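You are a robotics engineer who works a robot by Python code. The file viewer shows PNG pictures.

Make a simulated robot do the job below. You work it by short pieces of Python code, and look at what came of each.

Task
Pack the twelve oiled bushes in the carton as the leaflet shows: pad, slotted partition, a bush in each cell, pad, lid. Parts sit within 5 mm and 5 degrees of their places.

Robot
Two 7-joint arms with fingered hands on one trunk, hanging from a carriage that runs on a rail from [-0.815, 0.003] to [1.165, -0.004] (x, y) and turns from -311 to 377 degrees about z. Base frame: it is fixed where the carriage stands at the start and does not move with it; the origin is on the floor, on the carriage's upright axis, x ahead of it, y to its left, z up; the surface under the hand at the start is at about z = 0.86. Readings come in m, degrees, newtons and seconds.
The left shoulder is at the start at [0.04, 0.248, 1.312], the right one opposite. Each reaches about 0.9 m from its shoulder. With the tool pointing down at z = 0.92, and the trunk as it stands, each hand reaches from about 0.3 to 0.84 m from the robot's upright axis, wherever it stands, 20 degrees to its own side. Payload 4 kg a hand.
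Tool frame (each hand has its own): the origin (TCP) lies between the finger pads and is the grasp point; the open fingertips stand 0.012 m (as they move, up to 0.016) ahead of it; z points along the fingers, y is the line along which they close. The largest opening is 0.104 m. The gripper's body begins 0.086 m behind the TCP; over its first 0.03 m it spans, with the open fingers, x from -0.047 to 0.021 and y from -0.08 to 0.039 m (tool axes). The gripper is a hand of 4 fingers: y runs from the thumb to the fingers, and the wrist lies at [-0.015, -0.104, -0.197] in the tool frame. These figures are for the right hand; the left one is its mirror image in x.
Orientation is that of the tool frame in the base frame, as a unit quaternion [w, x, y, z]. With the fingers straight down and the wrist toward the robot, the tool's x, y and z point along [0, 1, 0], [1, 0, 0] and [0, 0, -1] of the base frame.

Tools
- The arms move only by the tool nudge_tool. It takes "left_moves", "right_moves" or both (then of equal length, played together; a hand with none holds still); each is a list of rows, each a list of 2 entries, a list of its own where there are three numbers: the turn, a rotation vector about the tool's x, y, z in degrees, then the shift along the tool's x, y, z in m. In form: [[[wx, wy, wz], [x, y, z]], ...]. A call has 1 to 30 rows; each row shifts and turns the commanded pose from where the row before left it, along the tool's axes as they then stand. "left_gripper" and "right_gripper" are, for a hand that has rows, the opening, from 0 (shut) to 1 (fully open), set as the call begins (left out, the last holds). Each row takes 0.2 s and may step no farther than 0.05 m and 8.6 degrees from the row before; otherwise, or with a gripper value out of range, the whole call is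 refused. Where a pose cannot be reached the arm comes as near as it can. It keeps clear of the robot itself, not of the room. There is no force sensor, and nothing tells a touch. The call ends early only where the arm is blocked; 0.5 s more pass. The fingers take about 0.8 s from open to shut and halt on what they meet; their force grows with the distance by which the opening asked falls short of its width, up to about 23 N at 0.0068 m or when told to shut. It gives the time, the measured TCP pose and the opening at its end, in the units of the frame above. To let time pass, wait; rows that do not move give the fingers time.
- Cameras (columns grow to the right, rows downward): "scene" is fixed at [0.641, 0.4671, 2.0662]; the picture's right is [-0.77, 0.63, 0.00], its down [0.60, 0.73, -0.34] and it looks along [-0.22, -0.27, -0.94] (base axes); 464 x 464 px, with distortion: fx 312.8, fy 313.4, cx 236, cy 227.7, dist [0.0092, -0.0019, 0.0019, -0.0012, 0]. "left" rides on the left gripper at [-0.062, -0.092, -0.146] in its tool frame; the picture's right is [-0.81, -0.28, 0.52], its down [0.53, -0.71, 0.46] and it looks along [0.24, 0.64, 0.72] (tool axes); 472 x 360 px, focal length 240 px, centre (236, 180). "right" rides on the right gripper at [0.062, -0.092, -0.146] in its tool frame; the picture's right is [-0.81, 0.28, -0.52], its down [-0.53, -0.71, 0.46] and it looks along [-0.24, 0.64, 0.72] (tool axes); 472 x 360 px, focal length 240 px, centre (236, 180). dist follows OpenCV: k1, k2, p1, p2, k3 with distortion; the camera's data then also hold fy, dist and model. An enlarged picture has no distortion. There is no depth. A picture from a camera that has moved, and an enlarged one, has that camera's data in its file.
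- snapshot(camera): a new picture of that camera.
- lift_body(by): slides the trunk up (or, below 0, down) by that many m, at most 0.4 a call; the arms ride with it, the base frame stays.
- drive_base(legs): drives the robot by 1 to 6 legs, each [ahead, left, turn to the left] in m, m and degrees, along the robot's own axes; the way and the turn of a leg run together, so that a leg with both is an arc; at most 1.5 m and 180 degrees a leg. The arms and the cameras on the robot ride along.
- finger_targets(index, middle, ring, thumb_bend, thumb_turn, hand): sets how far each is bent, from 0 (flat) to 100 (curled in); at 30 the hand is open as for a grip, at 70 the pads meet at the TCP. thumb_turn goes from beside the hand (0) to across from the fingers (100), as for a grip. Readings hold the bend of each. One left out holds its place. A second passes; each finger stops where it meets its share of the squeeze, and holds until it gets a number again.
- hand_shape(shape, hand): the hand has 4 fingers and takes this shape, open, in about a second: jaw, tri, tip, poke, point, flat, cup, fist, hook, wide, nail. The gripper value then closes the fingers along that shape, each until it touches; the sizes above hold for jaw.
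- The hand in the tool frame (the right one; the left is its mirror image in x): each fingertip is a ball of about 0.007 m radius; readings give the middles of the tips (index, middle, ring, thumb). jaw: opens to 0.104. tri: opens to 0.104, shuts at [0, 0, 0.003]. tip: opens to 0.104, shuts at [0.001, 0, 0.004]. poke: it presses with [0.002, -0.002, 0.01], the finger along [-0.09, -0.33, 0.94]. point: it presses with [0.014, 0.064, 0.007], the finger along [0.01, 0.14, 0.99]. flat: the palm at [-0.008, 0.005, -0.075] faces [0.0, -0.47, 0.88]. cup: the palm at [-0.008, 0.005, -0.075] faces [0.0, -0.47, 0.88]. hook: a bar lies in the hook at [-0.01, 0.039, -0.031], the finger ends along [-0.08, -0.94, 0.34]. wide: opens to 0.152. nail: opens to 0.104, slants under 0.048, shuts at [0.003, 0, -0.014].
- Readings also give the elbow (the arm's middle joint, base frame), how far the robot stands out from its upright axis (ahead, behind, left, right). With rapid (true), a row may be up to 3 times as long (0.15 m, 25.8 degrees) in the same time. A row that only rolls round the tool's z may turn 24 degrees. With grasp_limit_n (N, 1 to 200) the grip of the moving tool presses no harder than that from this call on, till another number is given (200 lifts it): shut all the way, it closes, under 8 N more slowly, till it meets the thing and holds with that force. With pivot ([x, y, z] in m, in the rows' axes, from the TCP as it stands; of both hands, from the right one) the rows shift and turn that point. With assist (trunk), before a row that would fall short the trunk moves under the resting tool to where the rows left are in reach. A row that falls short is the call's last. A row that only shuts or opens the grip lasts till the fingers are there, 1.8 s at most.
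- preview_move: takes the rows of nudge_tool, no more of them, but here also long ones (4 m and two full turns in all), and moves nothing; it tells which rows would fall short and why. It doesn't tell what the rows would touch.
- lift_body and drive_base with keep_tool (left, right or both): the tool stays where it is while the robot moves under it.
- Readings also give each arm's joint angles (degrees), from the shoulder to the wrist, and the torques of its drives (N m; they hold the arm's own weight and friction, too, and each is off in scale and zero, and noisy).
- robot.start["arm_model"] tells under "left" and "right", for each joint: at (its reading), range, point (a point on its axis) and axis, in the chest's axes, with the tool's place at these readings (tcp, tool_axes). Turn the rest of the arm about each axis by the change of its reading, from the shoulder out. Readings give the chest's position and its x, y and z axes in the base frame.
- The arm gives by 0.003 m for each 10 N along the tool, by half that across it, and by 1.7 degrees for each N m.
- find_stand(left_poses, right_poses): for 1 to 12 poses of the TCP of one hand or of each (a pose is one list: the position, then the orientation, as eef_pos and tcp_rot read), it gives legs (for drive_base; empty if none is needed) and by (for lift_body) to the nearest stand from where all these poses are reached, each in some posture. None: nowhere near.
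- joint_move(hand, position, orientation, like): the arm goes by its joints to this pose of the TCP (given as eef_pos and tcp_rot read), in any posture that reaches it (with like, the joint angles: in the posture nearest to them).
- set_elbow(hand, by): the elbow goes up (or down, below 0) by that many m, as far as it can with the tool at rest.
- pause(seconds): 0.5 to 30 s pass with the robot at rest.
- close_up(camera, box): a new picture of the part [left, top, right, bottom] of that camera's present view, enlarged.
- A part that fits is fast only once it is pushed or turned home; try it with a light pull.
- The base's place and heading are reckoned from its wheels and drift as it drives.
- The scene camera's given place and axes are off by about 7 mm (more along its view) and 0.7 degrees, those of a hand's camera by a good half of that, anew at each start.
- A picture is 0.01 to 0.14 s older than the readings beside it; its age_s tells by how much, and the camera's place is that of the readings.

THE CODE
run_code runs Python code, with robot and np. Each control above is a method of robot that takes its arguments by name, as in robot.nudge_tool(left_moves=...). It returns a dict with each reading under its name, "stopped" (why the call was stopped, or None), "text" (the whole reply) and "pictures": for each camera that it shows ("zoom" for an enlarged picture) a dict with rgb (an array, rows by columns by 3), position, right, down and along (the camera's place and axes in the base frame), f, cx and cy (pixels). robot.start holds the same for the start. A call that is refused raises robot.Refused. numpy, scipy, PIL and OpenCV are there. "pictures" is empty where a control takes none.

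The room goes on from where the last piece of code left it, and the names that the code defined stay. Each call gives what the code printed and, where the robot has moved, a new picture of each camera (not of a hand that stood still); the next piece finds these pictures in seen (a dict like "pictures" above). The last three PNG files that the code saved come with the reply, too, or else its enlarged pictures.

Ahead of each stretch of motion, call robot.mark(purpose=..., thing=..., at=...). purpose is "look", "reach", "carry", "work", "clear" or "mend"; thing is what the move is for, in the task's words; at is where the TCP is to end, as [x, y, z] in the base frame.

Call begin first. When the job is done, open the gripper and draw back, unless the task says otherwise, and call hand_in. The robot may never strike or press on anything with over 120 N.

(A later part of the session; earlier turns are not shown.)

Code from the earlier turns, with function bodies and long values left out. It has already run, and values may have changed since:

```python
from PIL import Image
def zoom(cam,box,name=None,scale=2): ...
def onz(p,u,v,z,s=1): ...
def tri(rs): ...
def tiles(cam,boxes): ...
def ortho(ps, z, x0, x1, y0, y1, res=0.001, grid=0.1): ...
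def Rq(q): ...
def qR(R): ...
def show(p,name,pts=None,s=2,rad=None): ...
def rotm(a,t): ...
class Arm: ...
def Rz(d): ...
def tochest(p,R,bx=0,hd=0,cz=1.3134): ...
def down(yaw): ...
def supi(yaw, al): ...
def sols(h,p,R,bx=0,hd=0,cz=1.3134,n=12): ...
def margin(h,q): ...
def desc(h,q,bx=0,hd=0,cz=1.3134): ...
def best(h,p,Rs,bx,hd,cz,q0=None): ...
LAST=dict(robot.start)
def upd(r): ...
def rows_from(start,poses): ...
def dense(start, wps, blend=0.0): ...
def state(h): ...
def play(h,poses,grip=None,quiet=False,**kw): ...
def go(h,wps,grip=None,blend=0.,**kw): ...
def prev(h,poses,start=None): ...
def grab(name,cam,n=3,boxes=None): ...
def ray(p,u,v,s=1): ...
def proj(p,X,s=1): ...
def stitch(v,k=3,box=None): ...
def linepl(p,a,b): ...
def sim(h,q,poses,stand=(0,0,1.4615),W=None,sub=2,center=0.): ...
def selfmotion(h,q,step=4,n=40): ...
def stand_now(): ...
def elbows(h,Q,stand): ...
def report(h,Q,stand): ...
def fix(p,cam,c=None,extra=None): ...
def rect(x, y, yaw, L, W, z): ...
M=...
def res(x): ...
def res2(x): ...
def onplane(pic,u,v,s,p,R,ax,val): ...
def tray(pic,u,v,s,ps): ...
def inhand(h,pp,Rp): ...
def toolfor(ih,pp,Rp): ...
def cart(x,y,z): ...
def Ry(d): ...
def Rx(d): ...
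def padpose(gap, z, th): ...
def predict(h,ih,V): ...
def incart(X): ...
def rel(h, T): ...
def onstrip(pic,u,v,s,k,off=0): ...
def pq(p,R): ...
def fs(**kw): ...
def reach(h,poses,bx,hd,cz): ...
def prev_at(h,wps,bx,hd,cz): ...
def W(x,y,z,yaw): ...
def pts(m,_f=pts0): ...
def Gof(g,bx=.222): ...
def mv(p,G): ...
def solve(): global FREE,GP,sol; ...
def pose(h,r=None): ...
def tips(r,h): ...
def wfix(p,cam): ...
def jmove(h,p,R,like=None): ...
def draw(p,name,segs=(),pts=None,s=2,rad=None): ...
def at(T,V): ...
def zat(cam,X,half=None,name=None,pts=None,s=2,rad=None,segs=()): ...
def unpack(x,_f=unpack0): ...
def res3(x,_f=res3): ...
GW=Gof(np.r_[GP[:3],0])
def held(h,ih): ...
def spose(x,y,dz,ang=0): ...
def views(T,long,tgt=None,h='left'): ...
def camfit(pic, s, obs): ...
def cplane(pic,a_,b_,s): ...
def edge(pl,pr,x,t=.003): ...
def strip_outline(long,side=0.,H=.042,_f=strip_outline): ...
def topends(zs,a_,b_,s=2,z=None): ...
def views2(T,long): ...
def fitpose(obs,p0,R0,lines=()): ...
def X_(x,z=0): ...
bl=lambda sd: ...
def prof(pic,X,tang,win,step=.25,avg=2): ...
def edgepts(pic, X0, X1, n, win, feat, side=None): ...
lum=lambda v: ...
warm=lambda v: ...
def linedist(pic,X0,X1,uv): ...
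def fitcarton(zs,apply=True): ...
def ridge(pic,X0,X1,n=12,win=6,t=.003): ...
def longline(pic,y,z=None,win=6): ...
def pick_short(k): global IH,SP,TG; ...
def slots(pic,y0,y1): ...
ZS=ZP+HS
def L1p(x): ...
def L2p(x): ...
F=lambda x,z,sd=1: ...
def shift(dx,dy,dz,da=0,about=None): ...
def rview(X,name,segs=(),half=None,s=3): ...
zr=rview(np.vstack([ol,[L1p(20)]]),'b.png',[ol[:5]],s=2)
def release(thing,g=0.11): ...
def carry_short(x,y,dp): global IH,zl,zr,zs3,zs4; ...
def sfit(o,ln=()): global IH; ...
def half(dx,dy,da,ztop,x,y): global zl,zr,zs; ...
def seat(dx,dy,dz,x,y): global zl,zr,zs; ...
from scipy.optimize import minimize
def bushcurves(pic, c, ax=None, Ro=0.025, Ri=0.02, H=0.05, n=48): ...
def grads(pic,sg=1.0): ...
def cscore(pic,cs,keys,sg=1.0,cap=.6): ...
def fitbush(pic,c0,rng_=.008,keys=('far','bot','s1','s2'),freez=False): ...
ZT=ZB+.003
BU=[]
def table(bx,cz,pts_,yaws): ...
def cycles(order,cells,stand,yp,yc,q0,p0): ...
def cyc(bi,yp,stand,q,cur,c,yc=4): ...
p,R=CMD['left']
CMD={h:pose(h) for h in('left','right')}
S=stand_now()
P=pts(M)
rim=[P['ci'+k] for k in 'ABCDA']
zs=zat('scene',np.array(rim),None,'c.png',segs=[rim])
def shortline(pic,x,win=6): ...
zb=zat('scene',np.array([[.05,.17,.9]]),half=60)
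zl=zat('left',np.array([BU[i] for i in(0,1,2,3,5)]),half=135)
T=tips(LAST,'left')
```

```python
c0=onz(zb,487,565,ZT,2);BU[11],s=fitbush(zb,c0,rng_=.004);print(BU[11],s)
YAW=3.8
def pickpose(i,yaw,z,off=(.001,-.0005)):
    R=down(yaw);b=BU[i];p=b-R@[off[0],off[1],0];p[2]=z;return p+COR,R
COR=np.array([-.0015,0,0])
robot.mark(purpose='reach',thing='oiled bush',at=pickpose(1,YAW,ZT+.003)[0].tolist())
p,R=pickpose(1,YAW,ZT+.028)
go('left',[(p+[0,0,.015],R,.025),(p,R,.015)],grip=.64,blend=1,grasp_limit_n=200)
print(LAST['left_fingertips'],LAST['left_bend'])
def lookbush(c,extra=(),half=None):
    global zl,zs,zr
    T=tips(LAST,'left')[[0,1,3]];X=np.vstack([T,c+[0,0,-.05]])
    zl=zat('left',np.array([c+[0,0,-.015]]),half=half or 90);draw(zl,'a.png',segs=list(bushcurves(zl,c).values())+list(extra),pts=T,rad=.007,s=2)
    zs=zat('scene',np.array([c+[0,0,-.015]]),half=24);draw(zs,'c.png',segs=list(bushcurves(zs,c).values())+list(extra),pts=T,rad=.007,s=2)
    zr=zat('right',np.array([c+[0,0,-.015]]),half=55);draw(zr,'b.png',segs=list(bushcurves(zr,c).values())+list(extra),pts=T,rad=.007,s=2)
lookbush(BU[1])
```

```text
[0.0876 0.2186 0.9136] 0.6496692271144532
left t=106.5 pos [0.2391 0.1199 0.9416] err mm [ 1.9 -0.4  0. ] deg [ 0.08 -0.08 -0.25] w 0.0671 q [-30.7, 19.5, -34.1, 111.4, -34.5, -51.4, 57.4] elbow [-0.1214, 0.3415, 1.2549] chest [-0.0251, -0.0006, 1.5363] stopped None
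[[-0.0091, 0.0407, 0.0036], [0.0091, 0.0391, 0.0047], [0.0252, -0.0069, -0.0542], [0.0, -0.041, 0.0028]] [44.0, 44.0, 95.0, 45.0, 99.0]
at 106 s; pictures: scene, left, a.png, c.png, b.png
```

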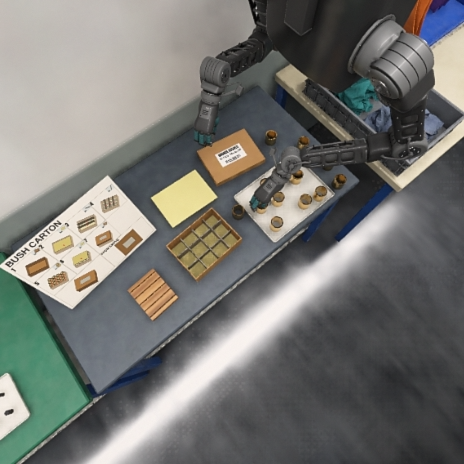

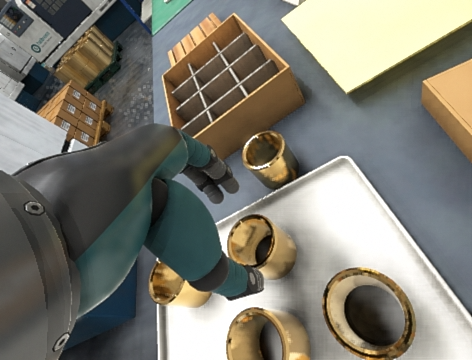

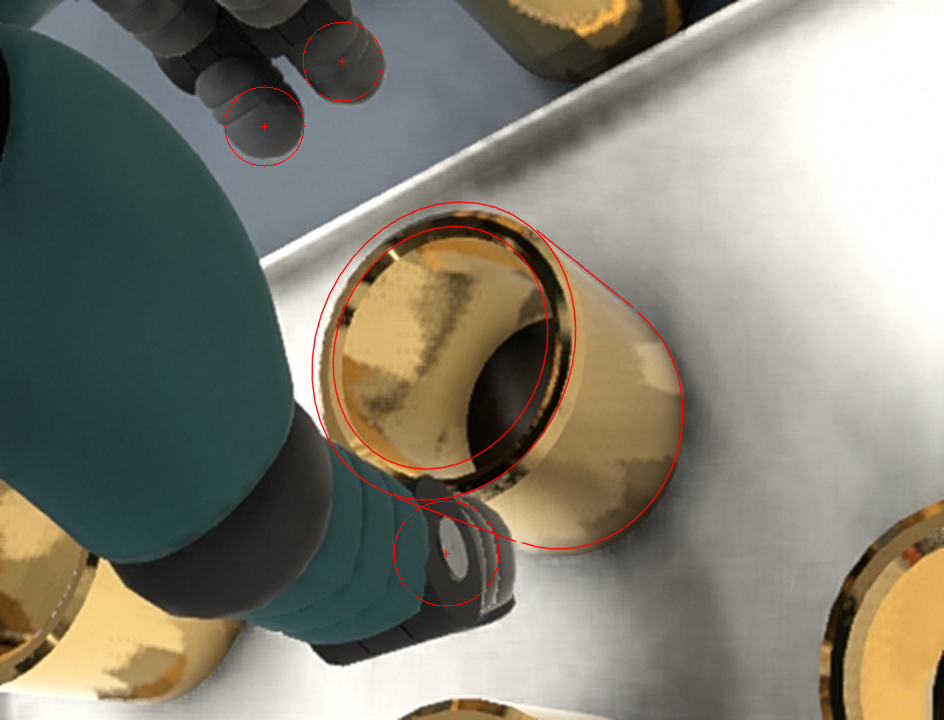

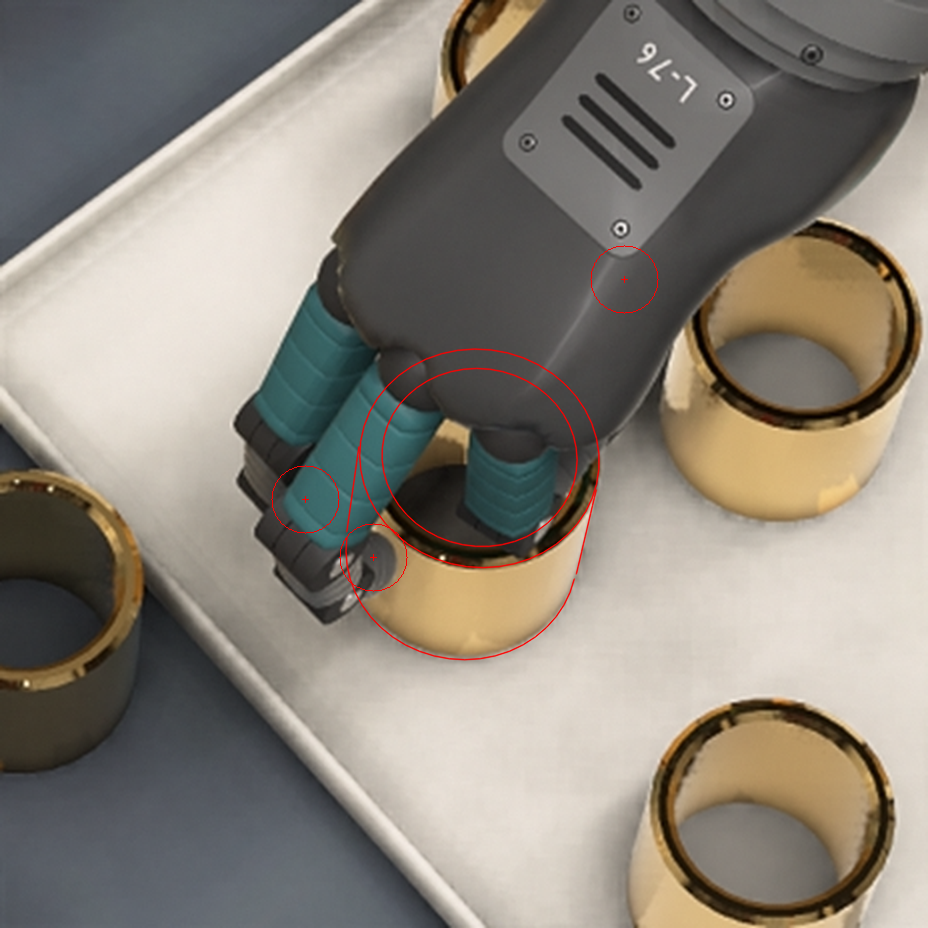

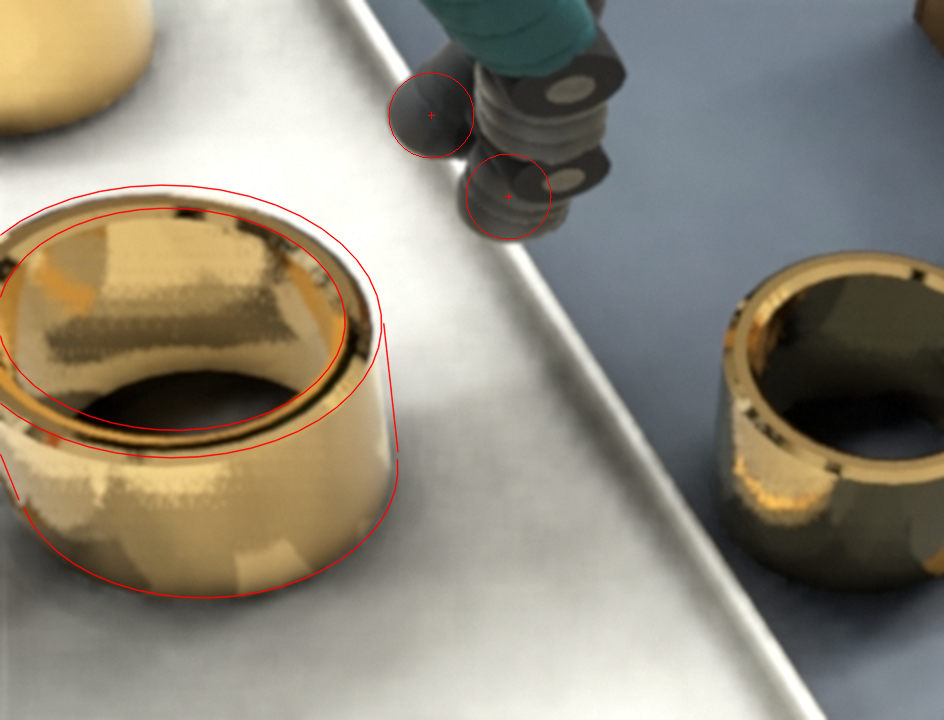

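```python
GW=(GW[0],GW[1]+[.0017,0,0])
for h in CMD:CMD[h]=(CMD[h][0]+[.0017,0,0],CMD[h][1])
COR=np.zeros(3)
p,R=pickpose(1,YAW,ZT-.003,off=(.0003,-.0005))
go('left',[(p,R,.012)])
play('left',[CMD['left']],grip=0,quiet=True)
state('left');print(LAST['left_fingertips'],LAST['left_bend'])
lookbush(BU[1])
c,s=fitbush(zl,BU[1],rng_=.004,keys=('far','bot','s1','s2','inner'));print('left',np.round((c-BU[1])*1e3,1),s)
c,s=fitbush(zs,BU[1],rng_=.003,keys=('bot','s1','s2','near'));print('scene',np.round((c-BU[1])*1e3,1),s)
```

```text
left t=107.4 pos [0.2399 0.1211 0.9089] err mm [ 1.2  0.1 -1.7] deg [ 0.16  0.01 -0.25] w 0.0671 q [-29.0, 18.6, -34.5, 104.8, -36.6, -47.5, 61.0] elbow [-0.1154, 0.3351, 1.2488] chest [-0.0252, -0.0006, 1.5367] stopped None
left t=108.9 pos [0.2404 0.1212 0.9095] err mm [ 1.7  0.2 -1.1] deg [ 0.08 -0.08 -0.25] w 0.045 q [-28.9, 18.6, -34.5, 104.9, -36.5, -47.5, 60.9] elbow [-0.1154, 0.3351, 1.2488] chest [-0.025, -0.0005, 1.5367] stopped None
[[-0.0089, 0.026, 0.0038], [0.0084, 0.029, 0.0035], [0.0252, -0.0069, -0.0542], [0.0002, -0.0342, 0.0025]] [55.0, 53.0, 95.0, 50.0, 100.0]
left [-2.  -2.1  0. ] 0.3807367225248699
scene [-0.6 -0.3  0. ] 0.37273020284309727
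at 109 s; pictures: scene, left, a.png, c.png, b.png
```

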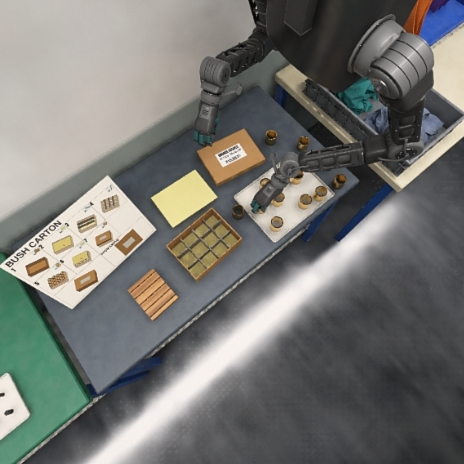

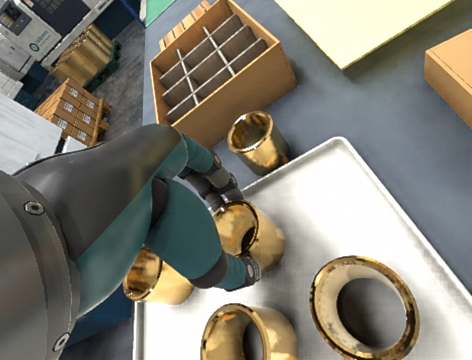

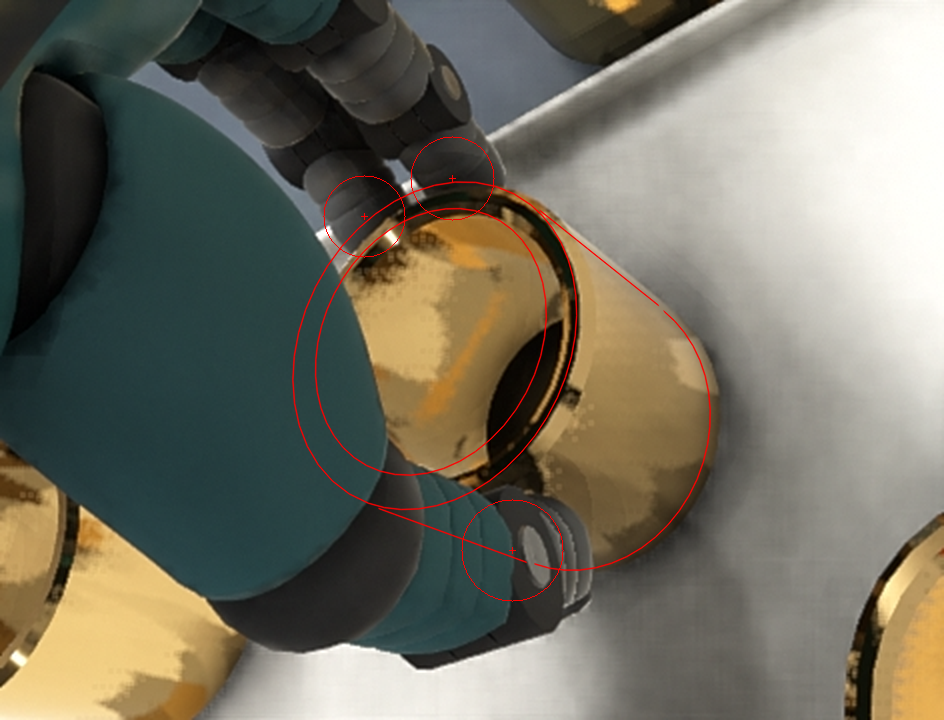

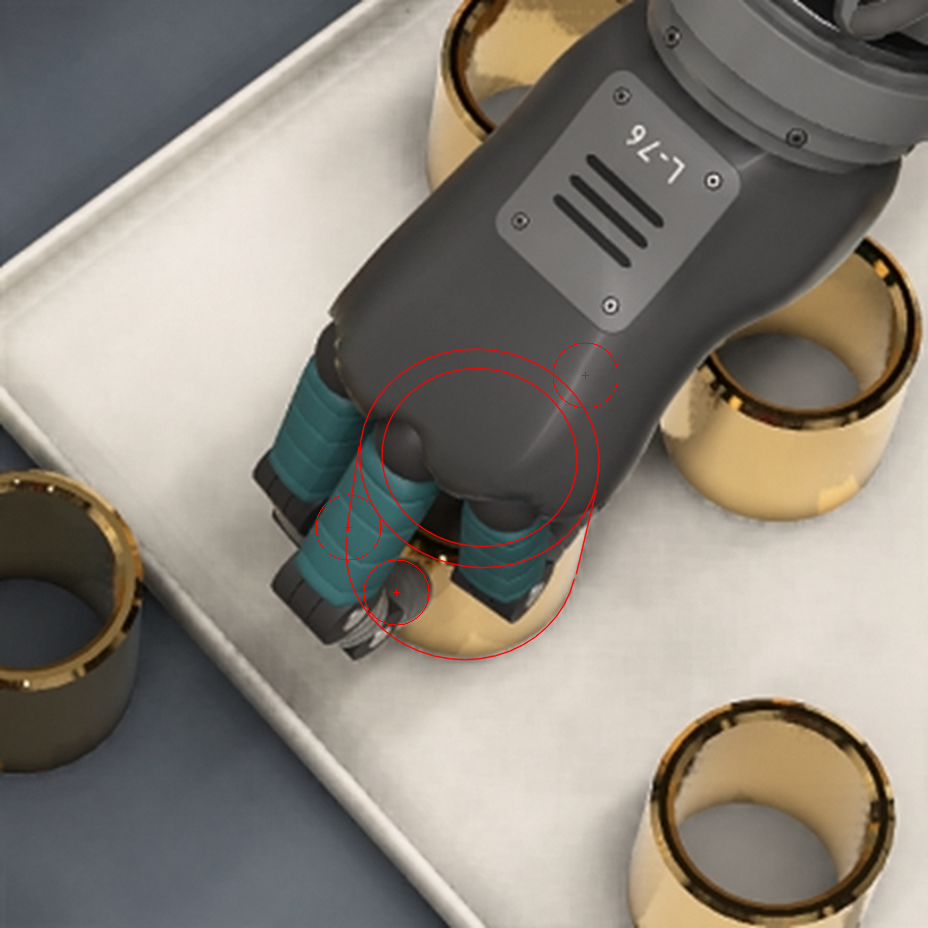

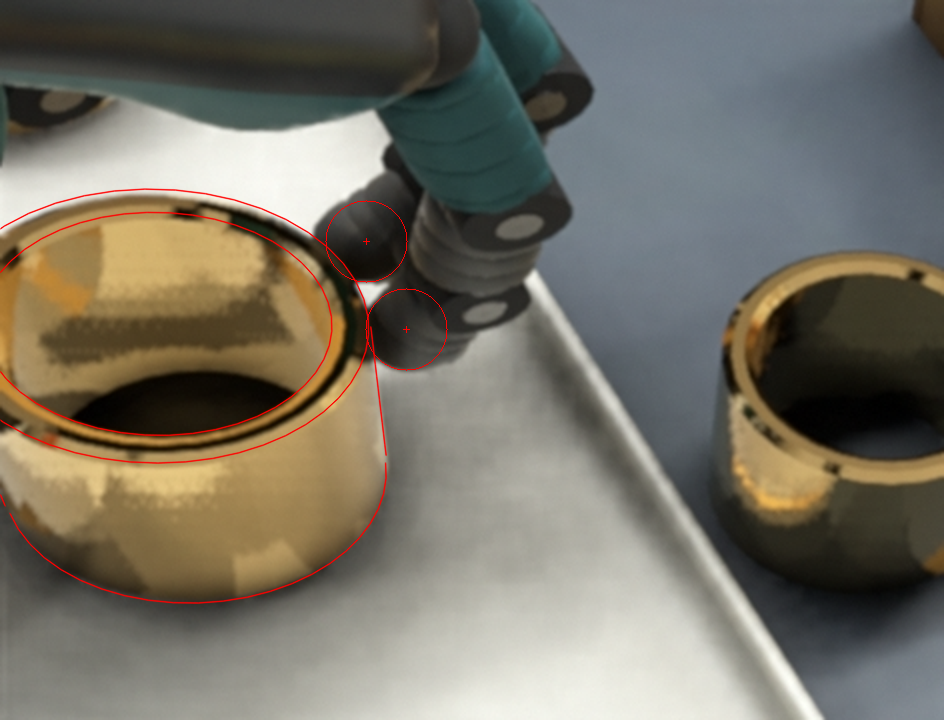

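```python
def inhand_bush(pic,c0,keys=('far','bot','s1','s2','inner')):
    c,s=fitbush(pic,c0,rng_=.003,keys=keys,freez=True);p,R=pose('left');return np.round(R.T@(c-p)*1e3,1),round(s,2)
zl0=zl;print('before',inhand_bush(zl,BU[1]+[-.002,-.001,0]))
tgt=cart(.0275,.001,0)
robot.mark(purpose='carry',thing='oiled bush',at=[tgt[0],tgt[1],.917])
p,R=CMD['left'];go('left',[(p+[0,0,.015],R,.006)])
print(LAST['left_fingertips'])
cb=BU[1]+[0,0,.014];lookbush(cb)
print('after',inhand_bush(zl,cb+[-.002,-.001,0]))
Image.fromarray(np.hstack([zl0['rgb'],zl['rgb']])).resize((1888,720),Image.LANCZOS).save('a.png')
```

```text
before (array([-0.5, -1.9, -0. ]), np.float64(0.42))
left t=110.0 pos [0.2401 0.1205 0.925 ] err mm [ 1.4 -0.5 -0.6] deg [ 0.16  0.01 -0.25] w 0.0377 q [-29.8, 19.3, -34.4, 108.2, -35.4, -49.5, 59.3] elbow [-0.1194, 0.3392, 1.2509] chest [-0.0252, -0.0006, 1.5367] stopped None
[[-0.01, 0.0251, 0.0044], [0.0093, 0.0252, 0.0042], [0.0251, -0.0065, -0.0637], [0.0012, -0.0313, 0.0022]]
after (array([ 1.1, -2.3, -0.9]), np.float64(0.39))
at 110 s; pictures: scene, left, c.png, b.png, a.png
```

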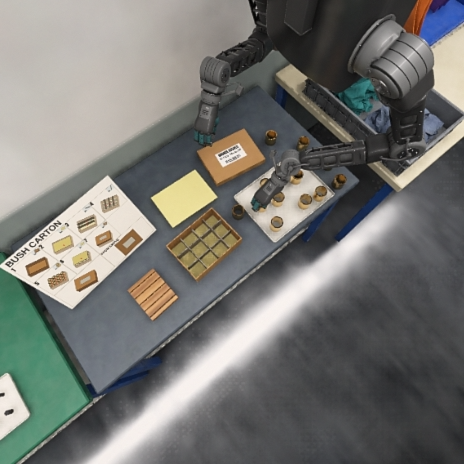

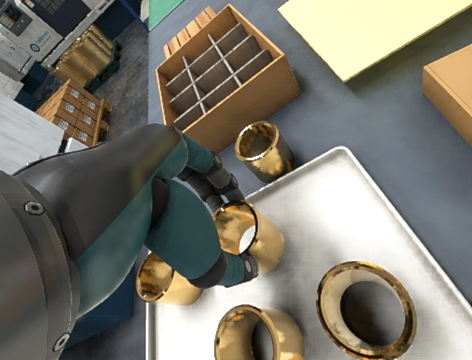

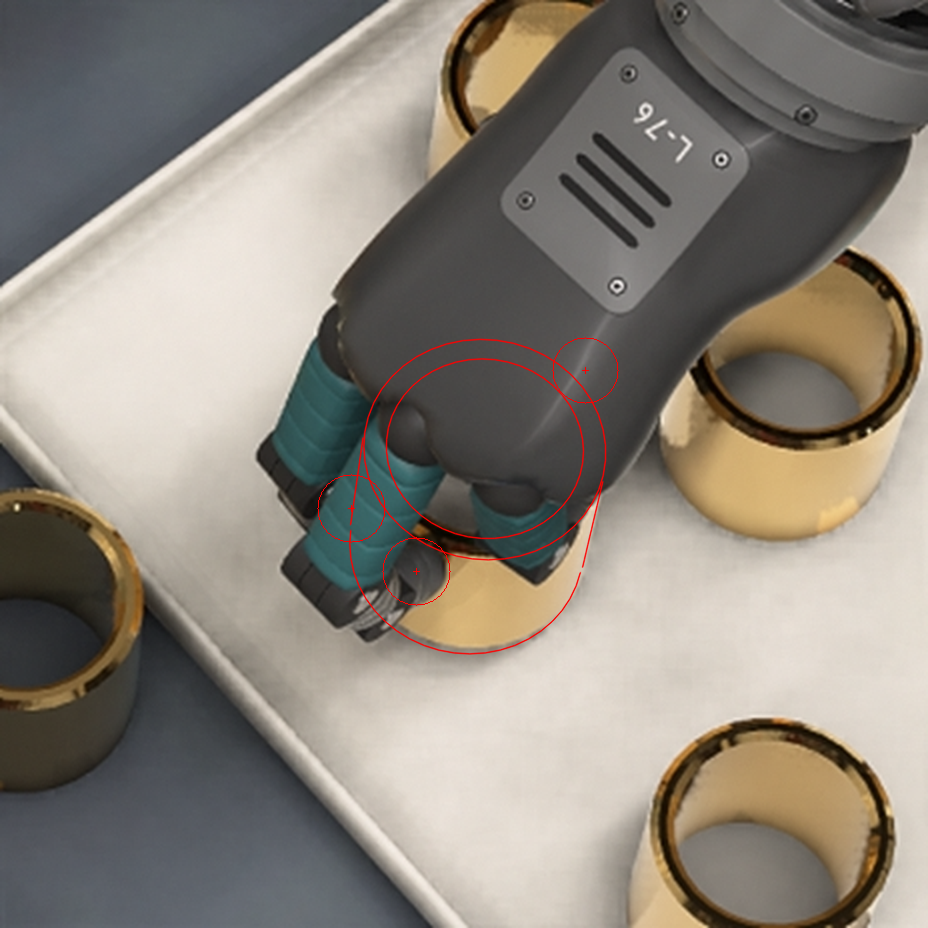

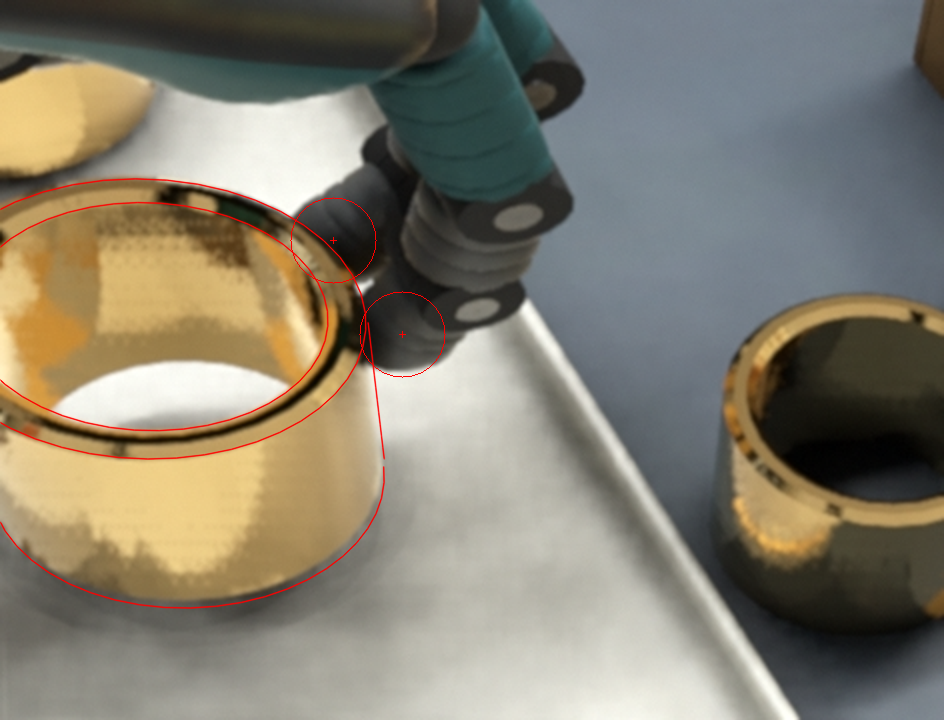

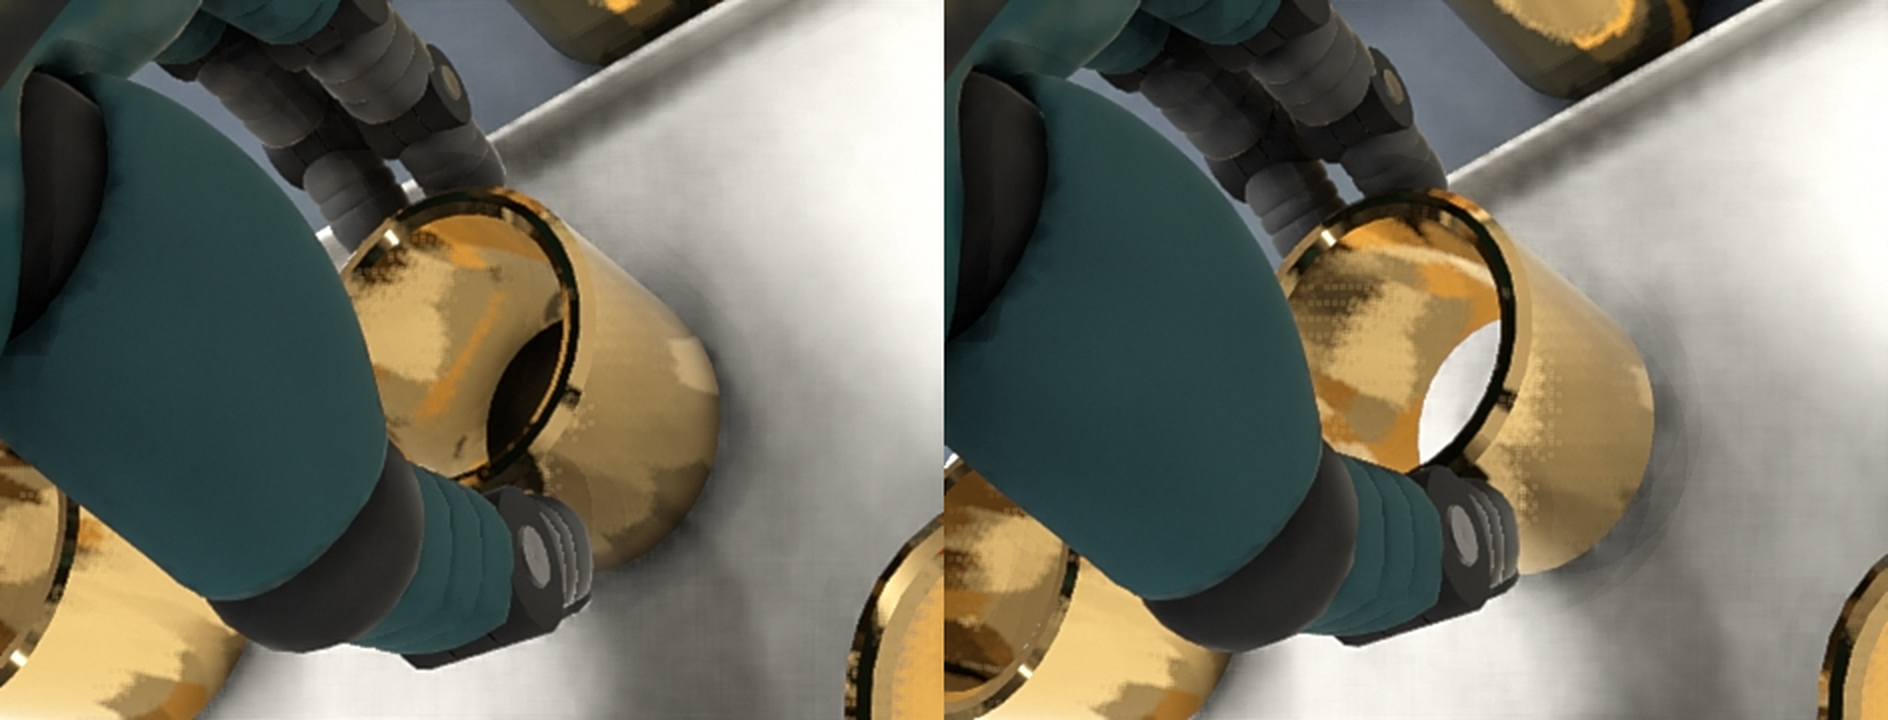

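```python
CX={'A':.08515,'B':.0275,'C':-.0299,'D':-.08625};CY={'-':-.05705,'0':.0008,'+':.058}
def cellc(n,z): return cart(CX[n[0]],CY[n[1]],z)
def cellrect(n,z):
    xs={'A':(.0578,.1125),'B':(.0002,.0548),'C':(-.057,-.0028),'D':(-.1125,-.06)}[n[0]];ys={'-':(-.084,-.0301),'0':(-.0271,.0288),'+':(.0318,.084)}[n[1]]
    return np.array([cart(xs[i],ys[j],z) for i,j in[(0,0),(1,0),(1,1),(0,1),(0,0)]])
OFF=np.array([.0005,-.0012,-.0028])   # top centre of the held bush from the commanded TCP, tool axes
def placepose(n,zbot,off=None,d=(0,0),yaw=None):
    off=OFF if off is None else off;R=down(YAW if yaw is None else yaw);return cellc(n,zbot+.05)+Rz(M['cyaw'])@[d[0],d[1],0]-R@off,R
p,R=CMD['left'];ph,Rh=placepose('B0',ZS+.005)
w=[([p[0],p[1],.995],R,.025),([ph[0],ph[1],.995],Rh,.042),(ph,Rh,.018)]
go('left',w,blend=1.6)
cb=cellc('B0',ZS+.055);lookbush(cb,extra=[cellrect('B0',ZS)]);print(LAST['left_fingertips'])
print('left',inhand_bush(zl,cb+[-.001,0,0]))
```

```text
left t=113.3 pos [0.5433 0.1078 0.9601] err mm [ 0.   0.7 -0.7] deg [ 0.16  0.01 -0.25] w 0.0367 q [19.6, 11.7, -40.4, 72.2, -5.3, -53.2, 47.6] elbow [0.1457, 0.2947, 1.2388] chest [-0.024, -0.0009, 1.5362] stopped None
[[-0.01, 0.0251, 0.0044], [0.0093, 0.0252, 0.0042], [0.0253, -0.0043, -0.0658], [-0.0004, -0.031, 0.003]]
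left (array([1.5, 0. , 0.6]), np.float64(0.42))
at 113 s; pictures: scene, left, a.png, c.png, b.png
```

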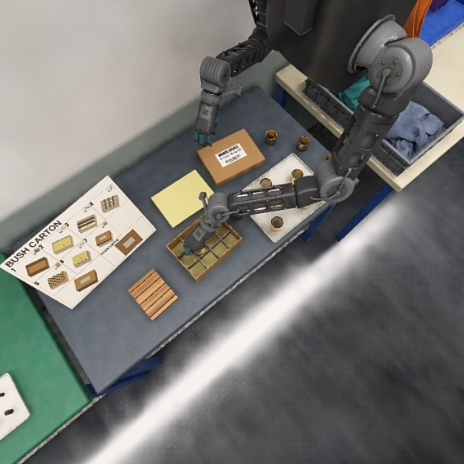

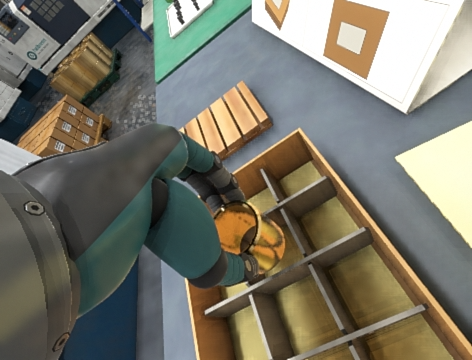

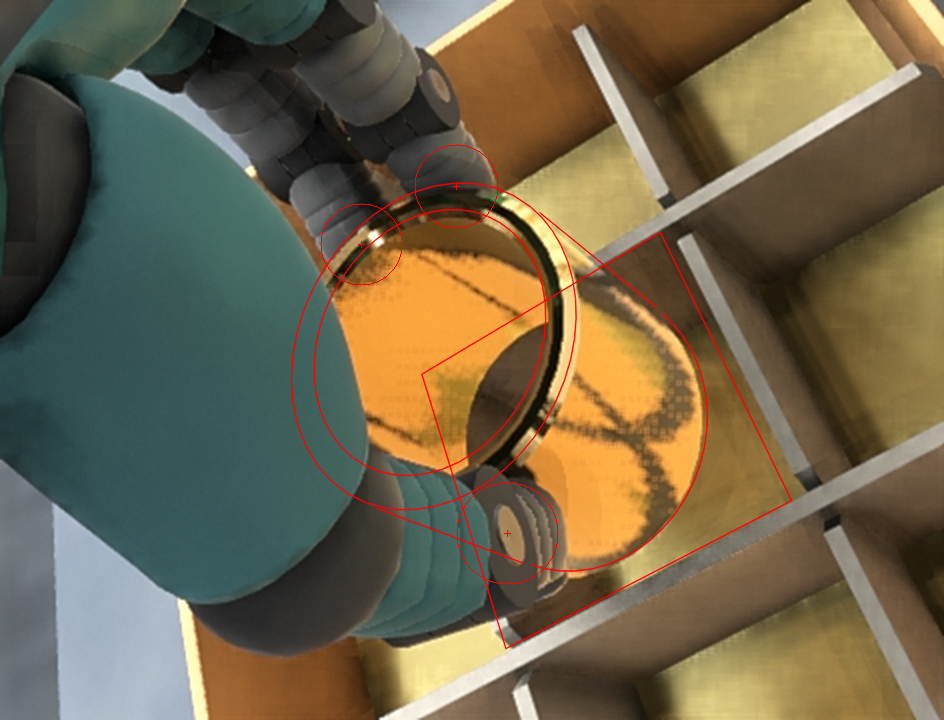

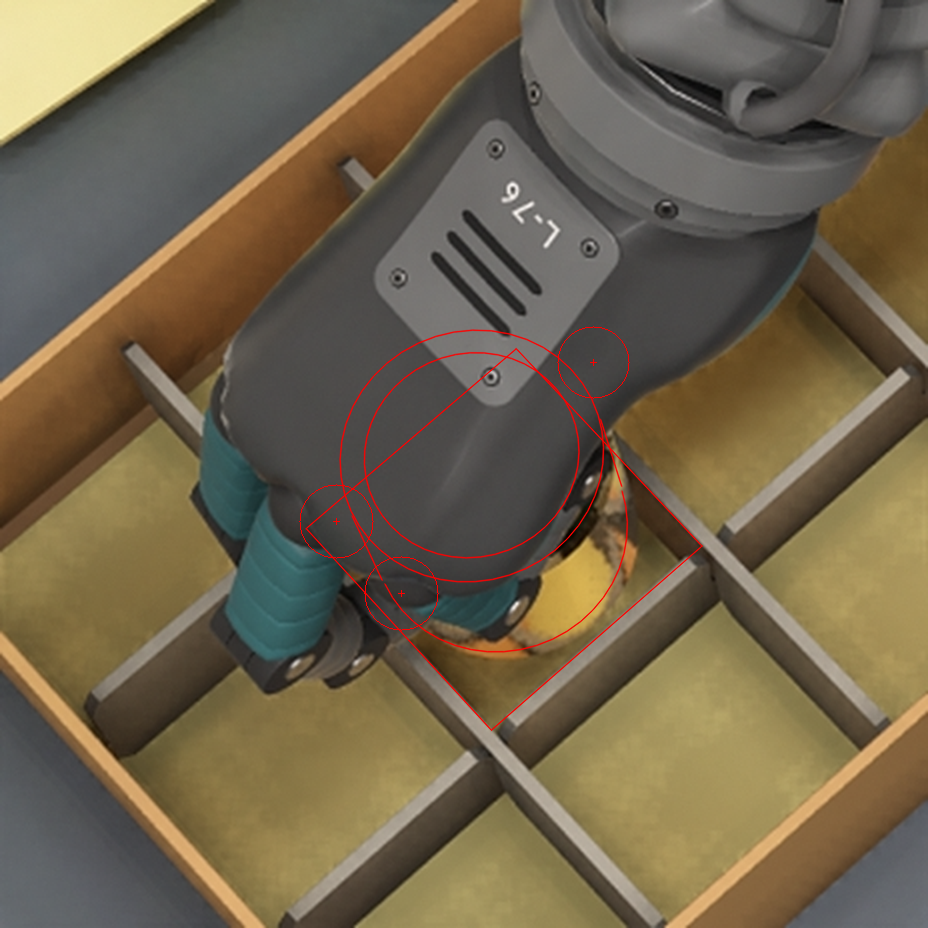

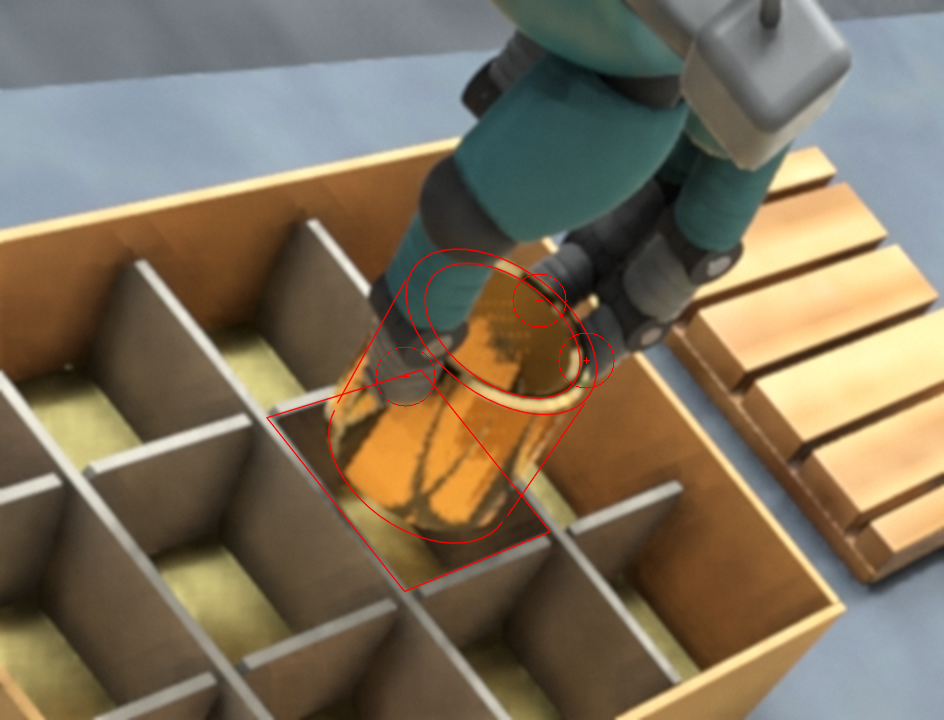

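```python
def arcpts(c,R,a0,a1,n=60): 
    t=np.radians(np.linspace(a0,a1,n));return np.array(c)+R*np.stack([np.cos(t),np.sin(t),0*t],1)
def fitarc(pic,c0,R,a0,a1,rng_=.004,sg=1.2,prior=0.):
    c0=np.array(c0,float);g=np.arange(-rng_,rng_+1e-6,.0004);sc=np.zeros((len(g),len(g)))
    for i,dx in enumerate(g):
        for j,dy in enumerate(g):
            sc[i,j]=cscore(pic,{'a':arcpts(c0+[dx,dy,0],R,a0,a1)},['a'],sg,cap=.25)/60-prior*(dx*dx+dy*dy)*1e6
    i,j=np.unravel_index(sc.argmax(),sc.shape);c1=c0+[g[i],g[j],0]
    f=lambda x:-cscore(pic,{'a':arcpts(c1+np.r_[x,0]*1e-3,R,a0,a1,120)},['a'],sg,cap=.25)/120
    so=minimize(f,np.zeros(2),method='Nelder-Mead',options=dict(initial_simplex=np.vstack([np.zeros(2),np.eye(2)*.3]),xatol=.02,fatol=1e-4))
    return c1+np.r_[so.x,0]*1e-3,-so.fun
zs=zat('scene',np.array([cb+[0,0,-.045]]),half=14)
c,s=fitarc(zs,cb+[0,0,-.049],.025,20,150);print('scene',np.round(incart(c)[0]*1e3,2),s)
draw(zs,'c.png',segs=[arcpts(c,.025,20,150),cellrect('B0',ZS)],s=2)
zr=zat('right',np.array([cb+[0,0,-.025]]),half=30)
c2,s=fitbush(zr,cb+[0,.0015,0],rng_=.003,keys=('bot','s1','s2','near','inner'),freez=True);print('right',np.round(incart(c2)[0]*1e3,2),s)
draw(zr,'b.png',segs=list(bushcurves(zr,c2).values())+[cellrect('B0',ZS)],s=2)
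z0_=zat('right',np.array([BU[0]+[0,0,-.025]]),half=42);draw(z0_,'a.png',segs=list(bushcurves(z0_,BU[0]).values()),s=2)
```

```text
scene [ 27.01   3.14 914.56] 0.6968036452346641
right [ 28.32   3.69 964.58] 0.4076409454824918
at 113 s; pictures: c.png, b.png, a.png
```

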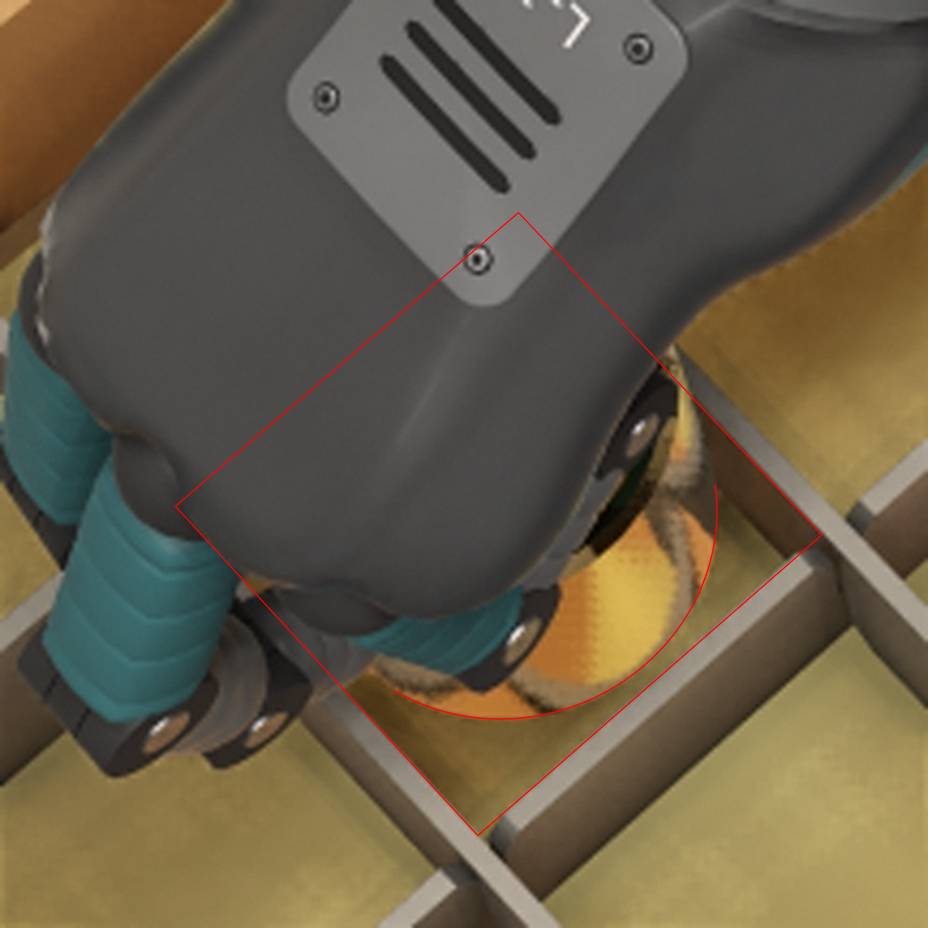

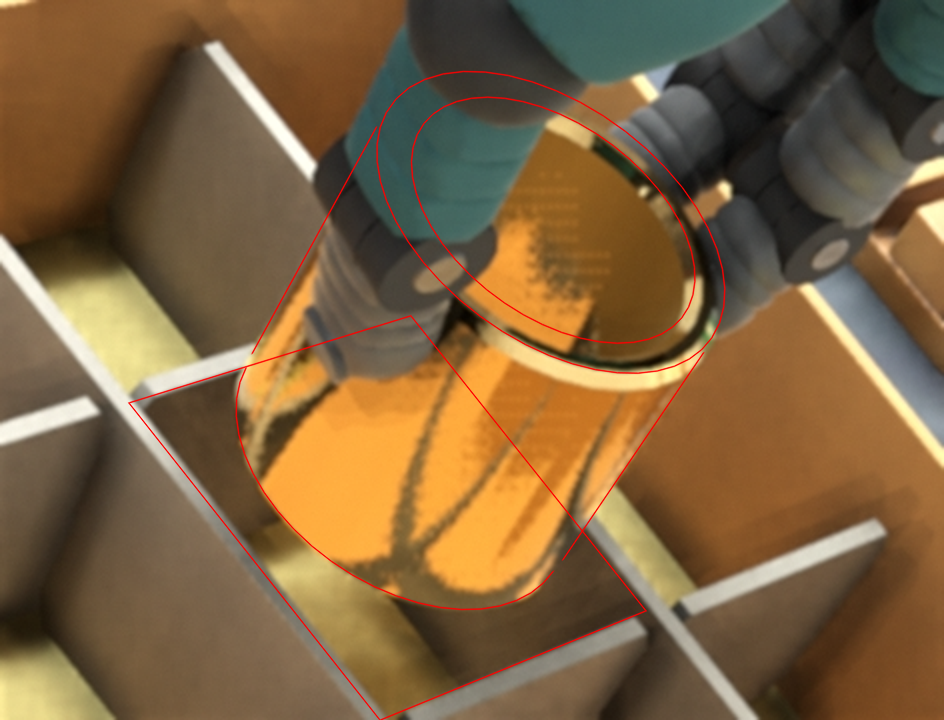

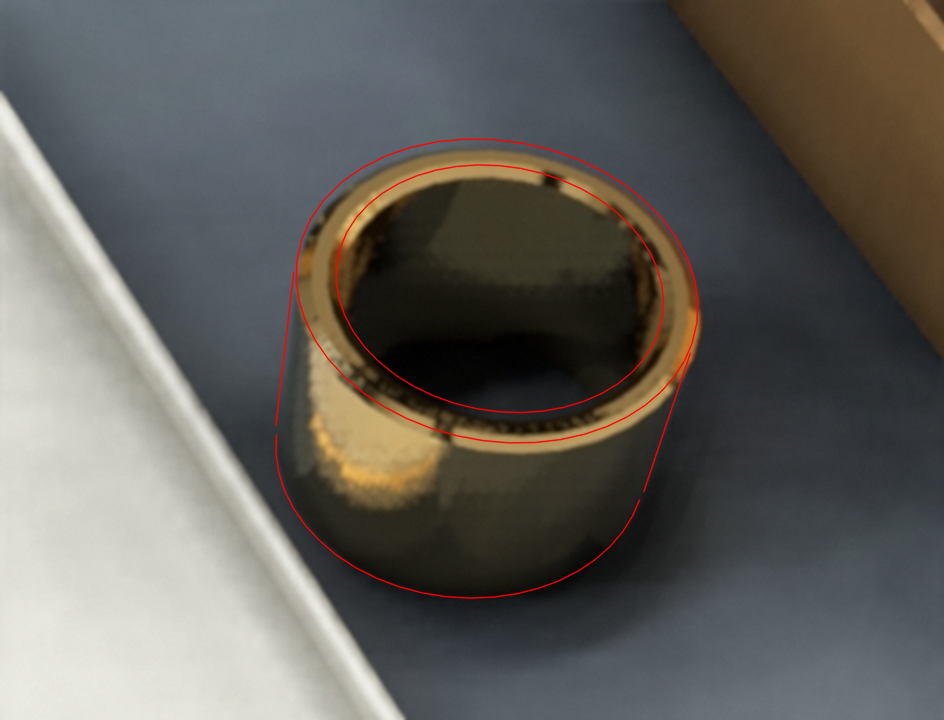

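```python
ex_=Rz(M['cyaw'])@[1,0,0];ey_=Rz(M['cyaw'])@[0,1,0]
p,R=CMD['left'];p1=p+.0003*ex_-.0024*ey_+[0,0,-.002]
p2=p1.copy();p2[2]=.9215
go('left',[(p1,R,.004),(p1+[0,0,-.008],R,.006),(p2,R,.012)],blend=.5)
cb=cellc('B0',.9215+.002);lookbush(cb,extra=[cellrect('B0',ZS)]);print(LAST['left_fingertips'])
```

```text
left t=115.0 pos [0.5454 0.1042 0.9219] err mm [ 1.7 -0.6  0.4] deg [ 0.08 -0.08 -0.25] w 0.0369 q [20.8, 8.4, -40.8, 62.4, -8.1, -46.4, 49.8] elbow [0.1511, 0.2751, 1.2422] chest [-0.024, -0.0009, 1.5362] stopped None
[[-0.0081, 0.0249, 0.0036], [0.0093, 0.0252, 0.0042], [0.0253, -0.0043, -0.0658], [-0.0014, -0.0303, 0.0032]]
at 115 s; pictures: scene, left, a.png, c.png, b.png
```

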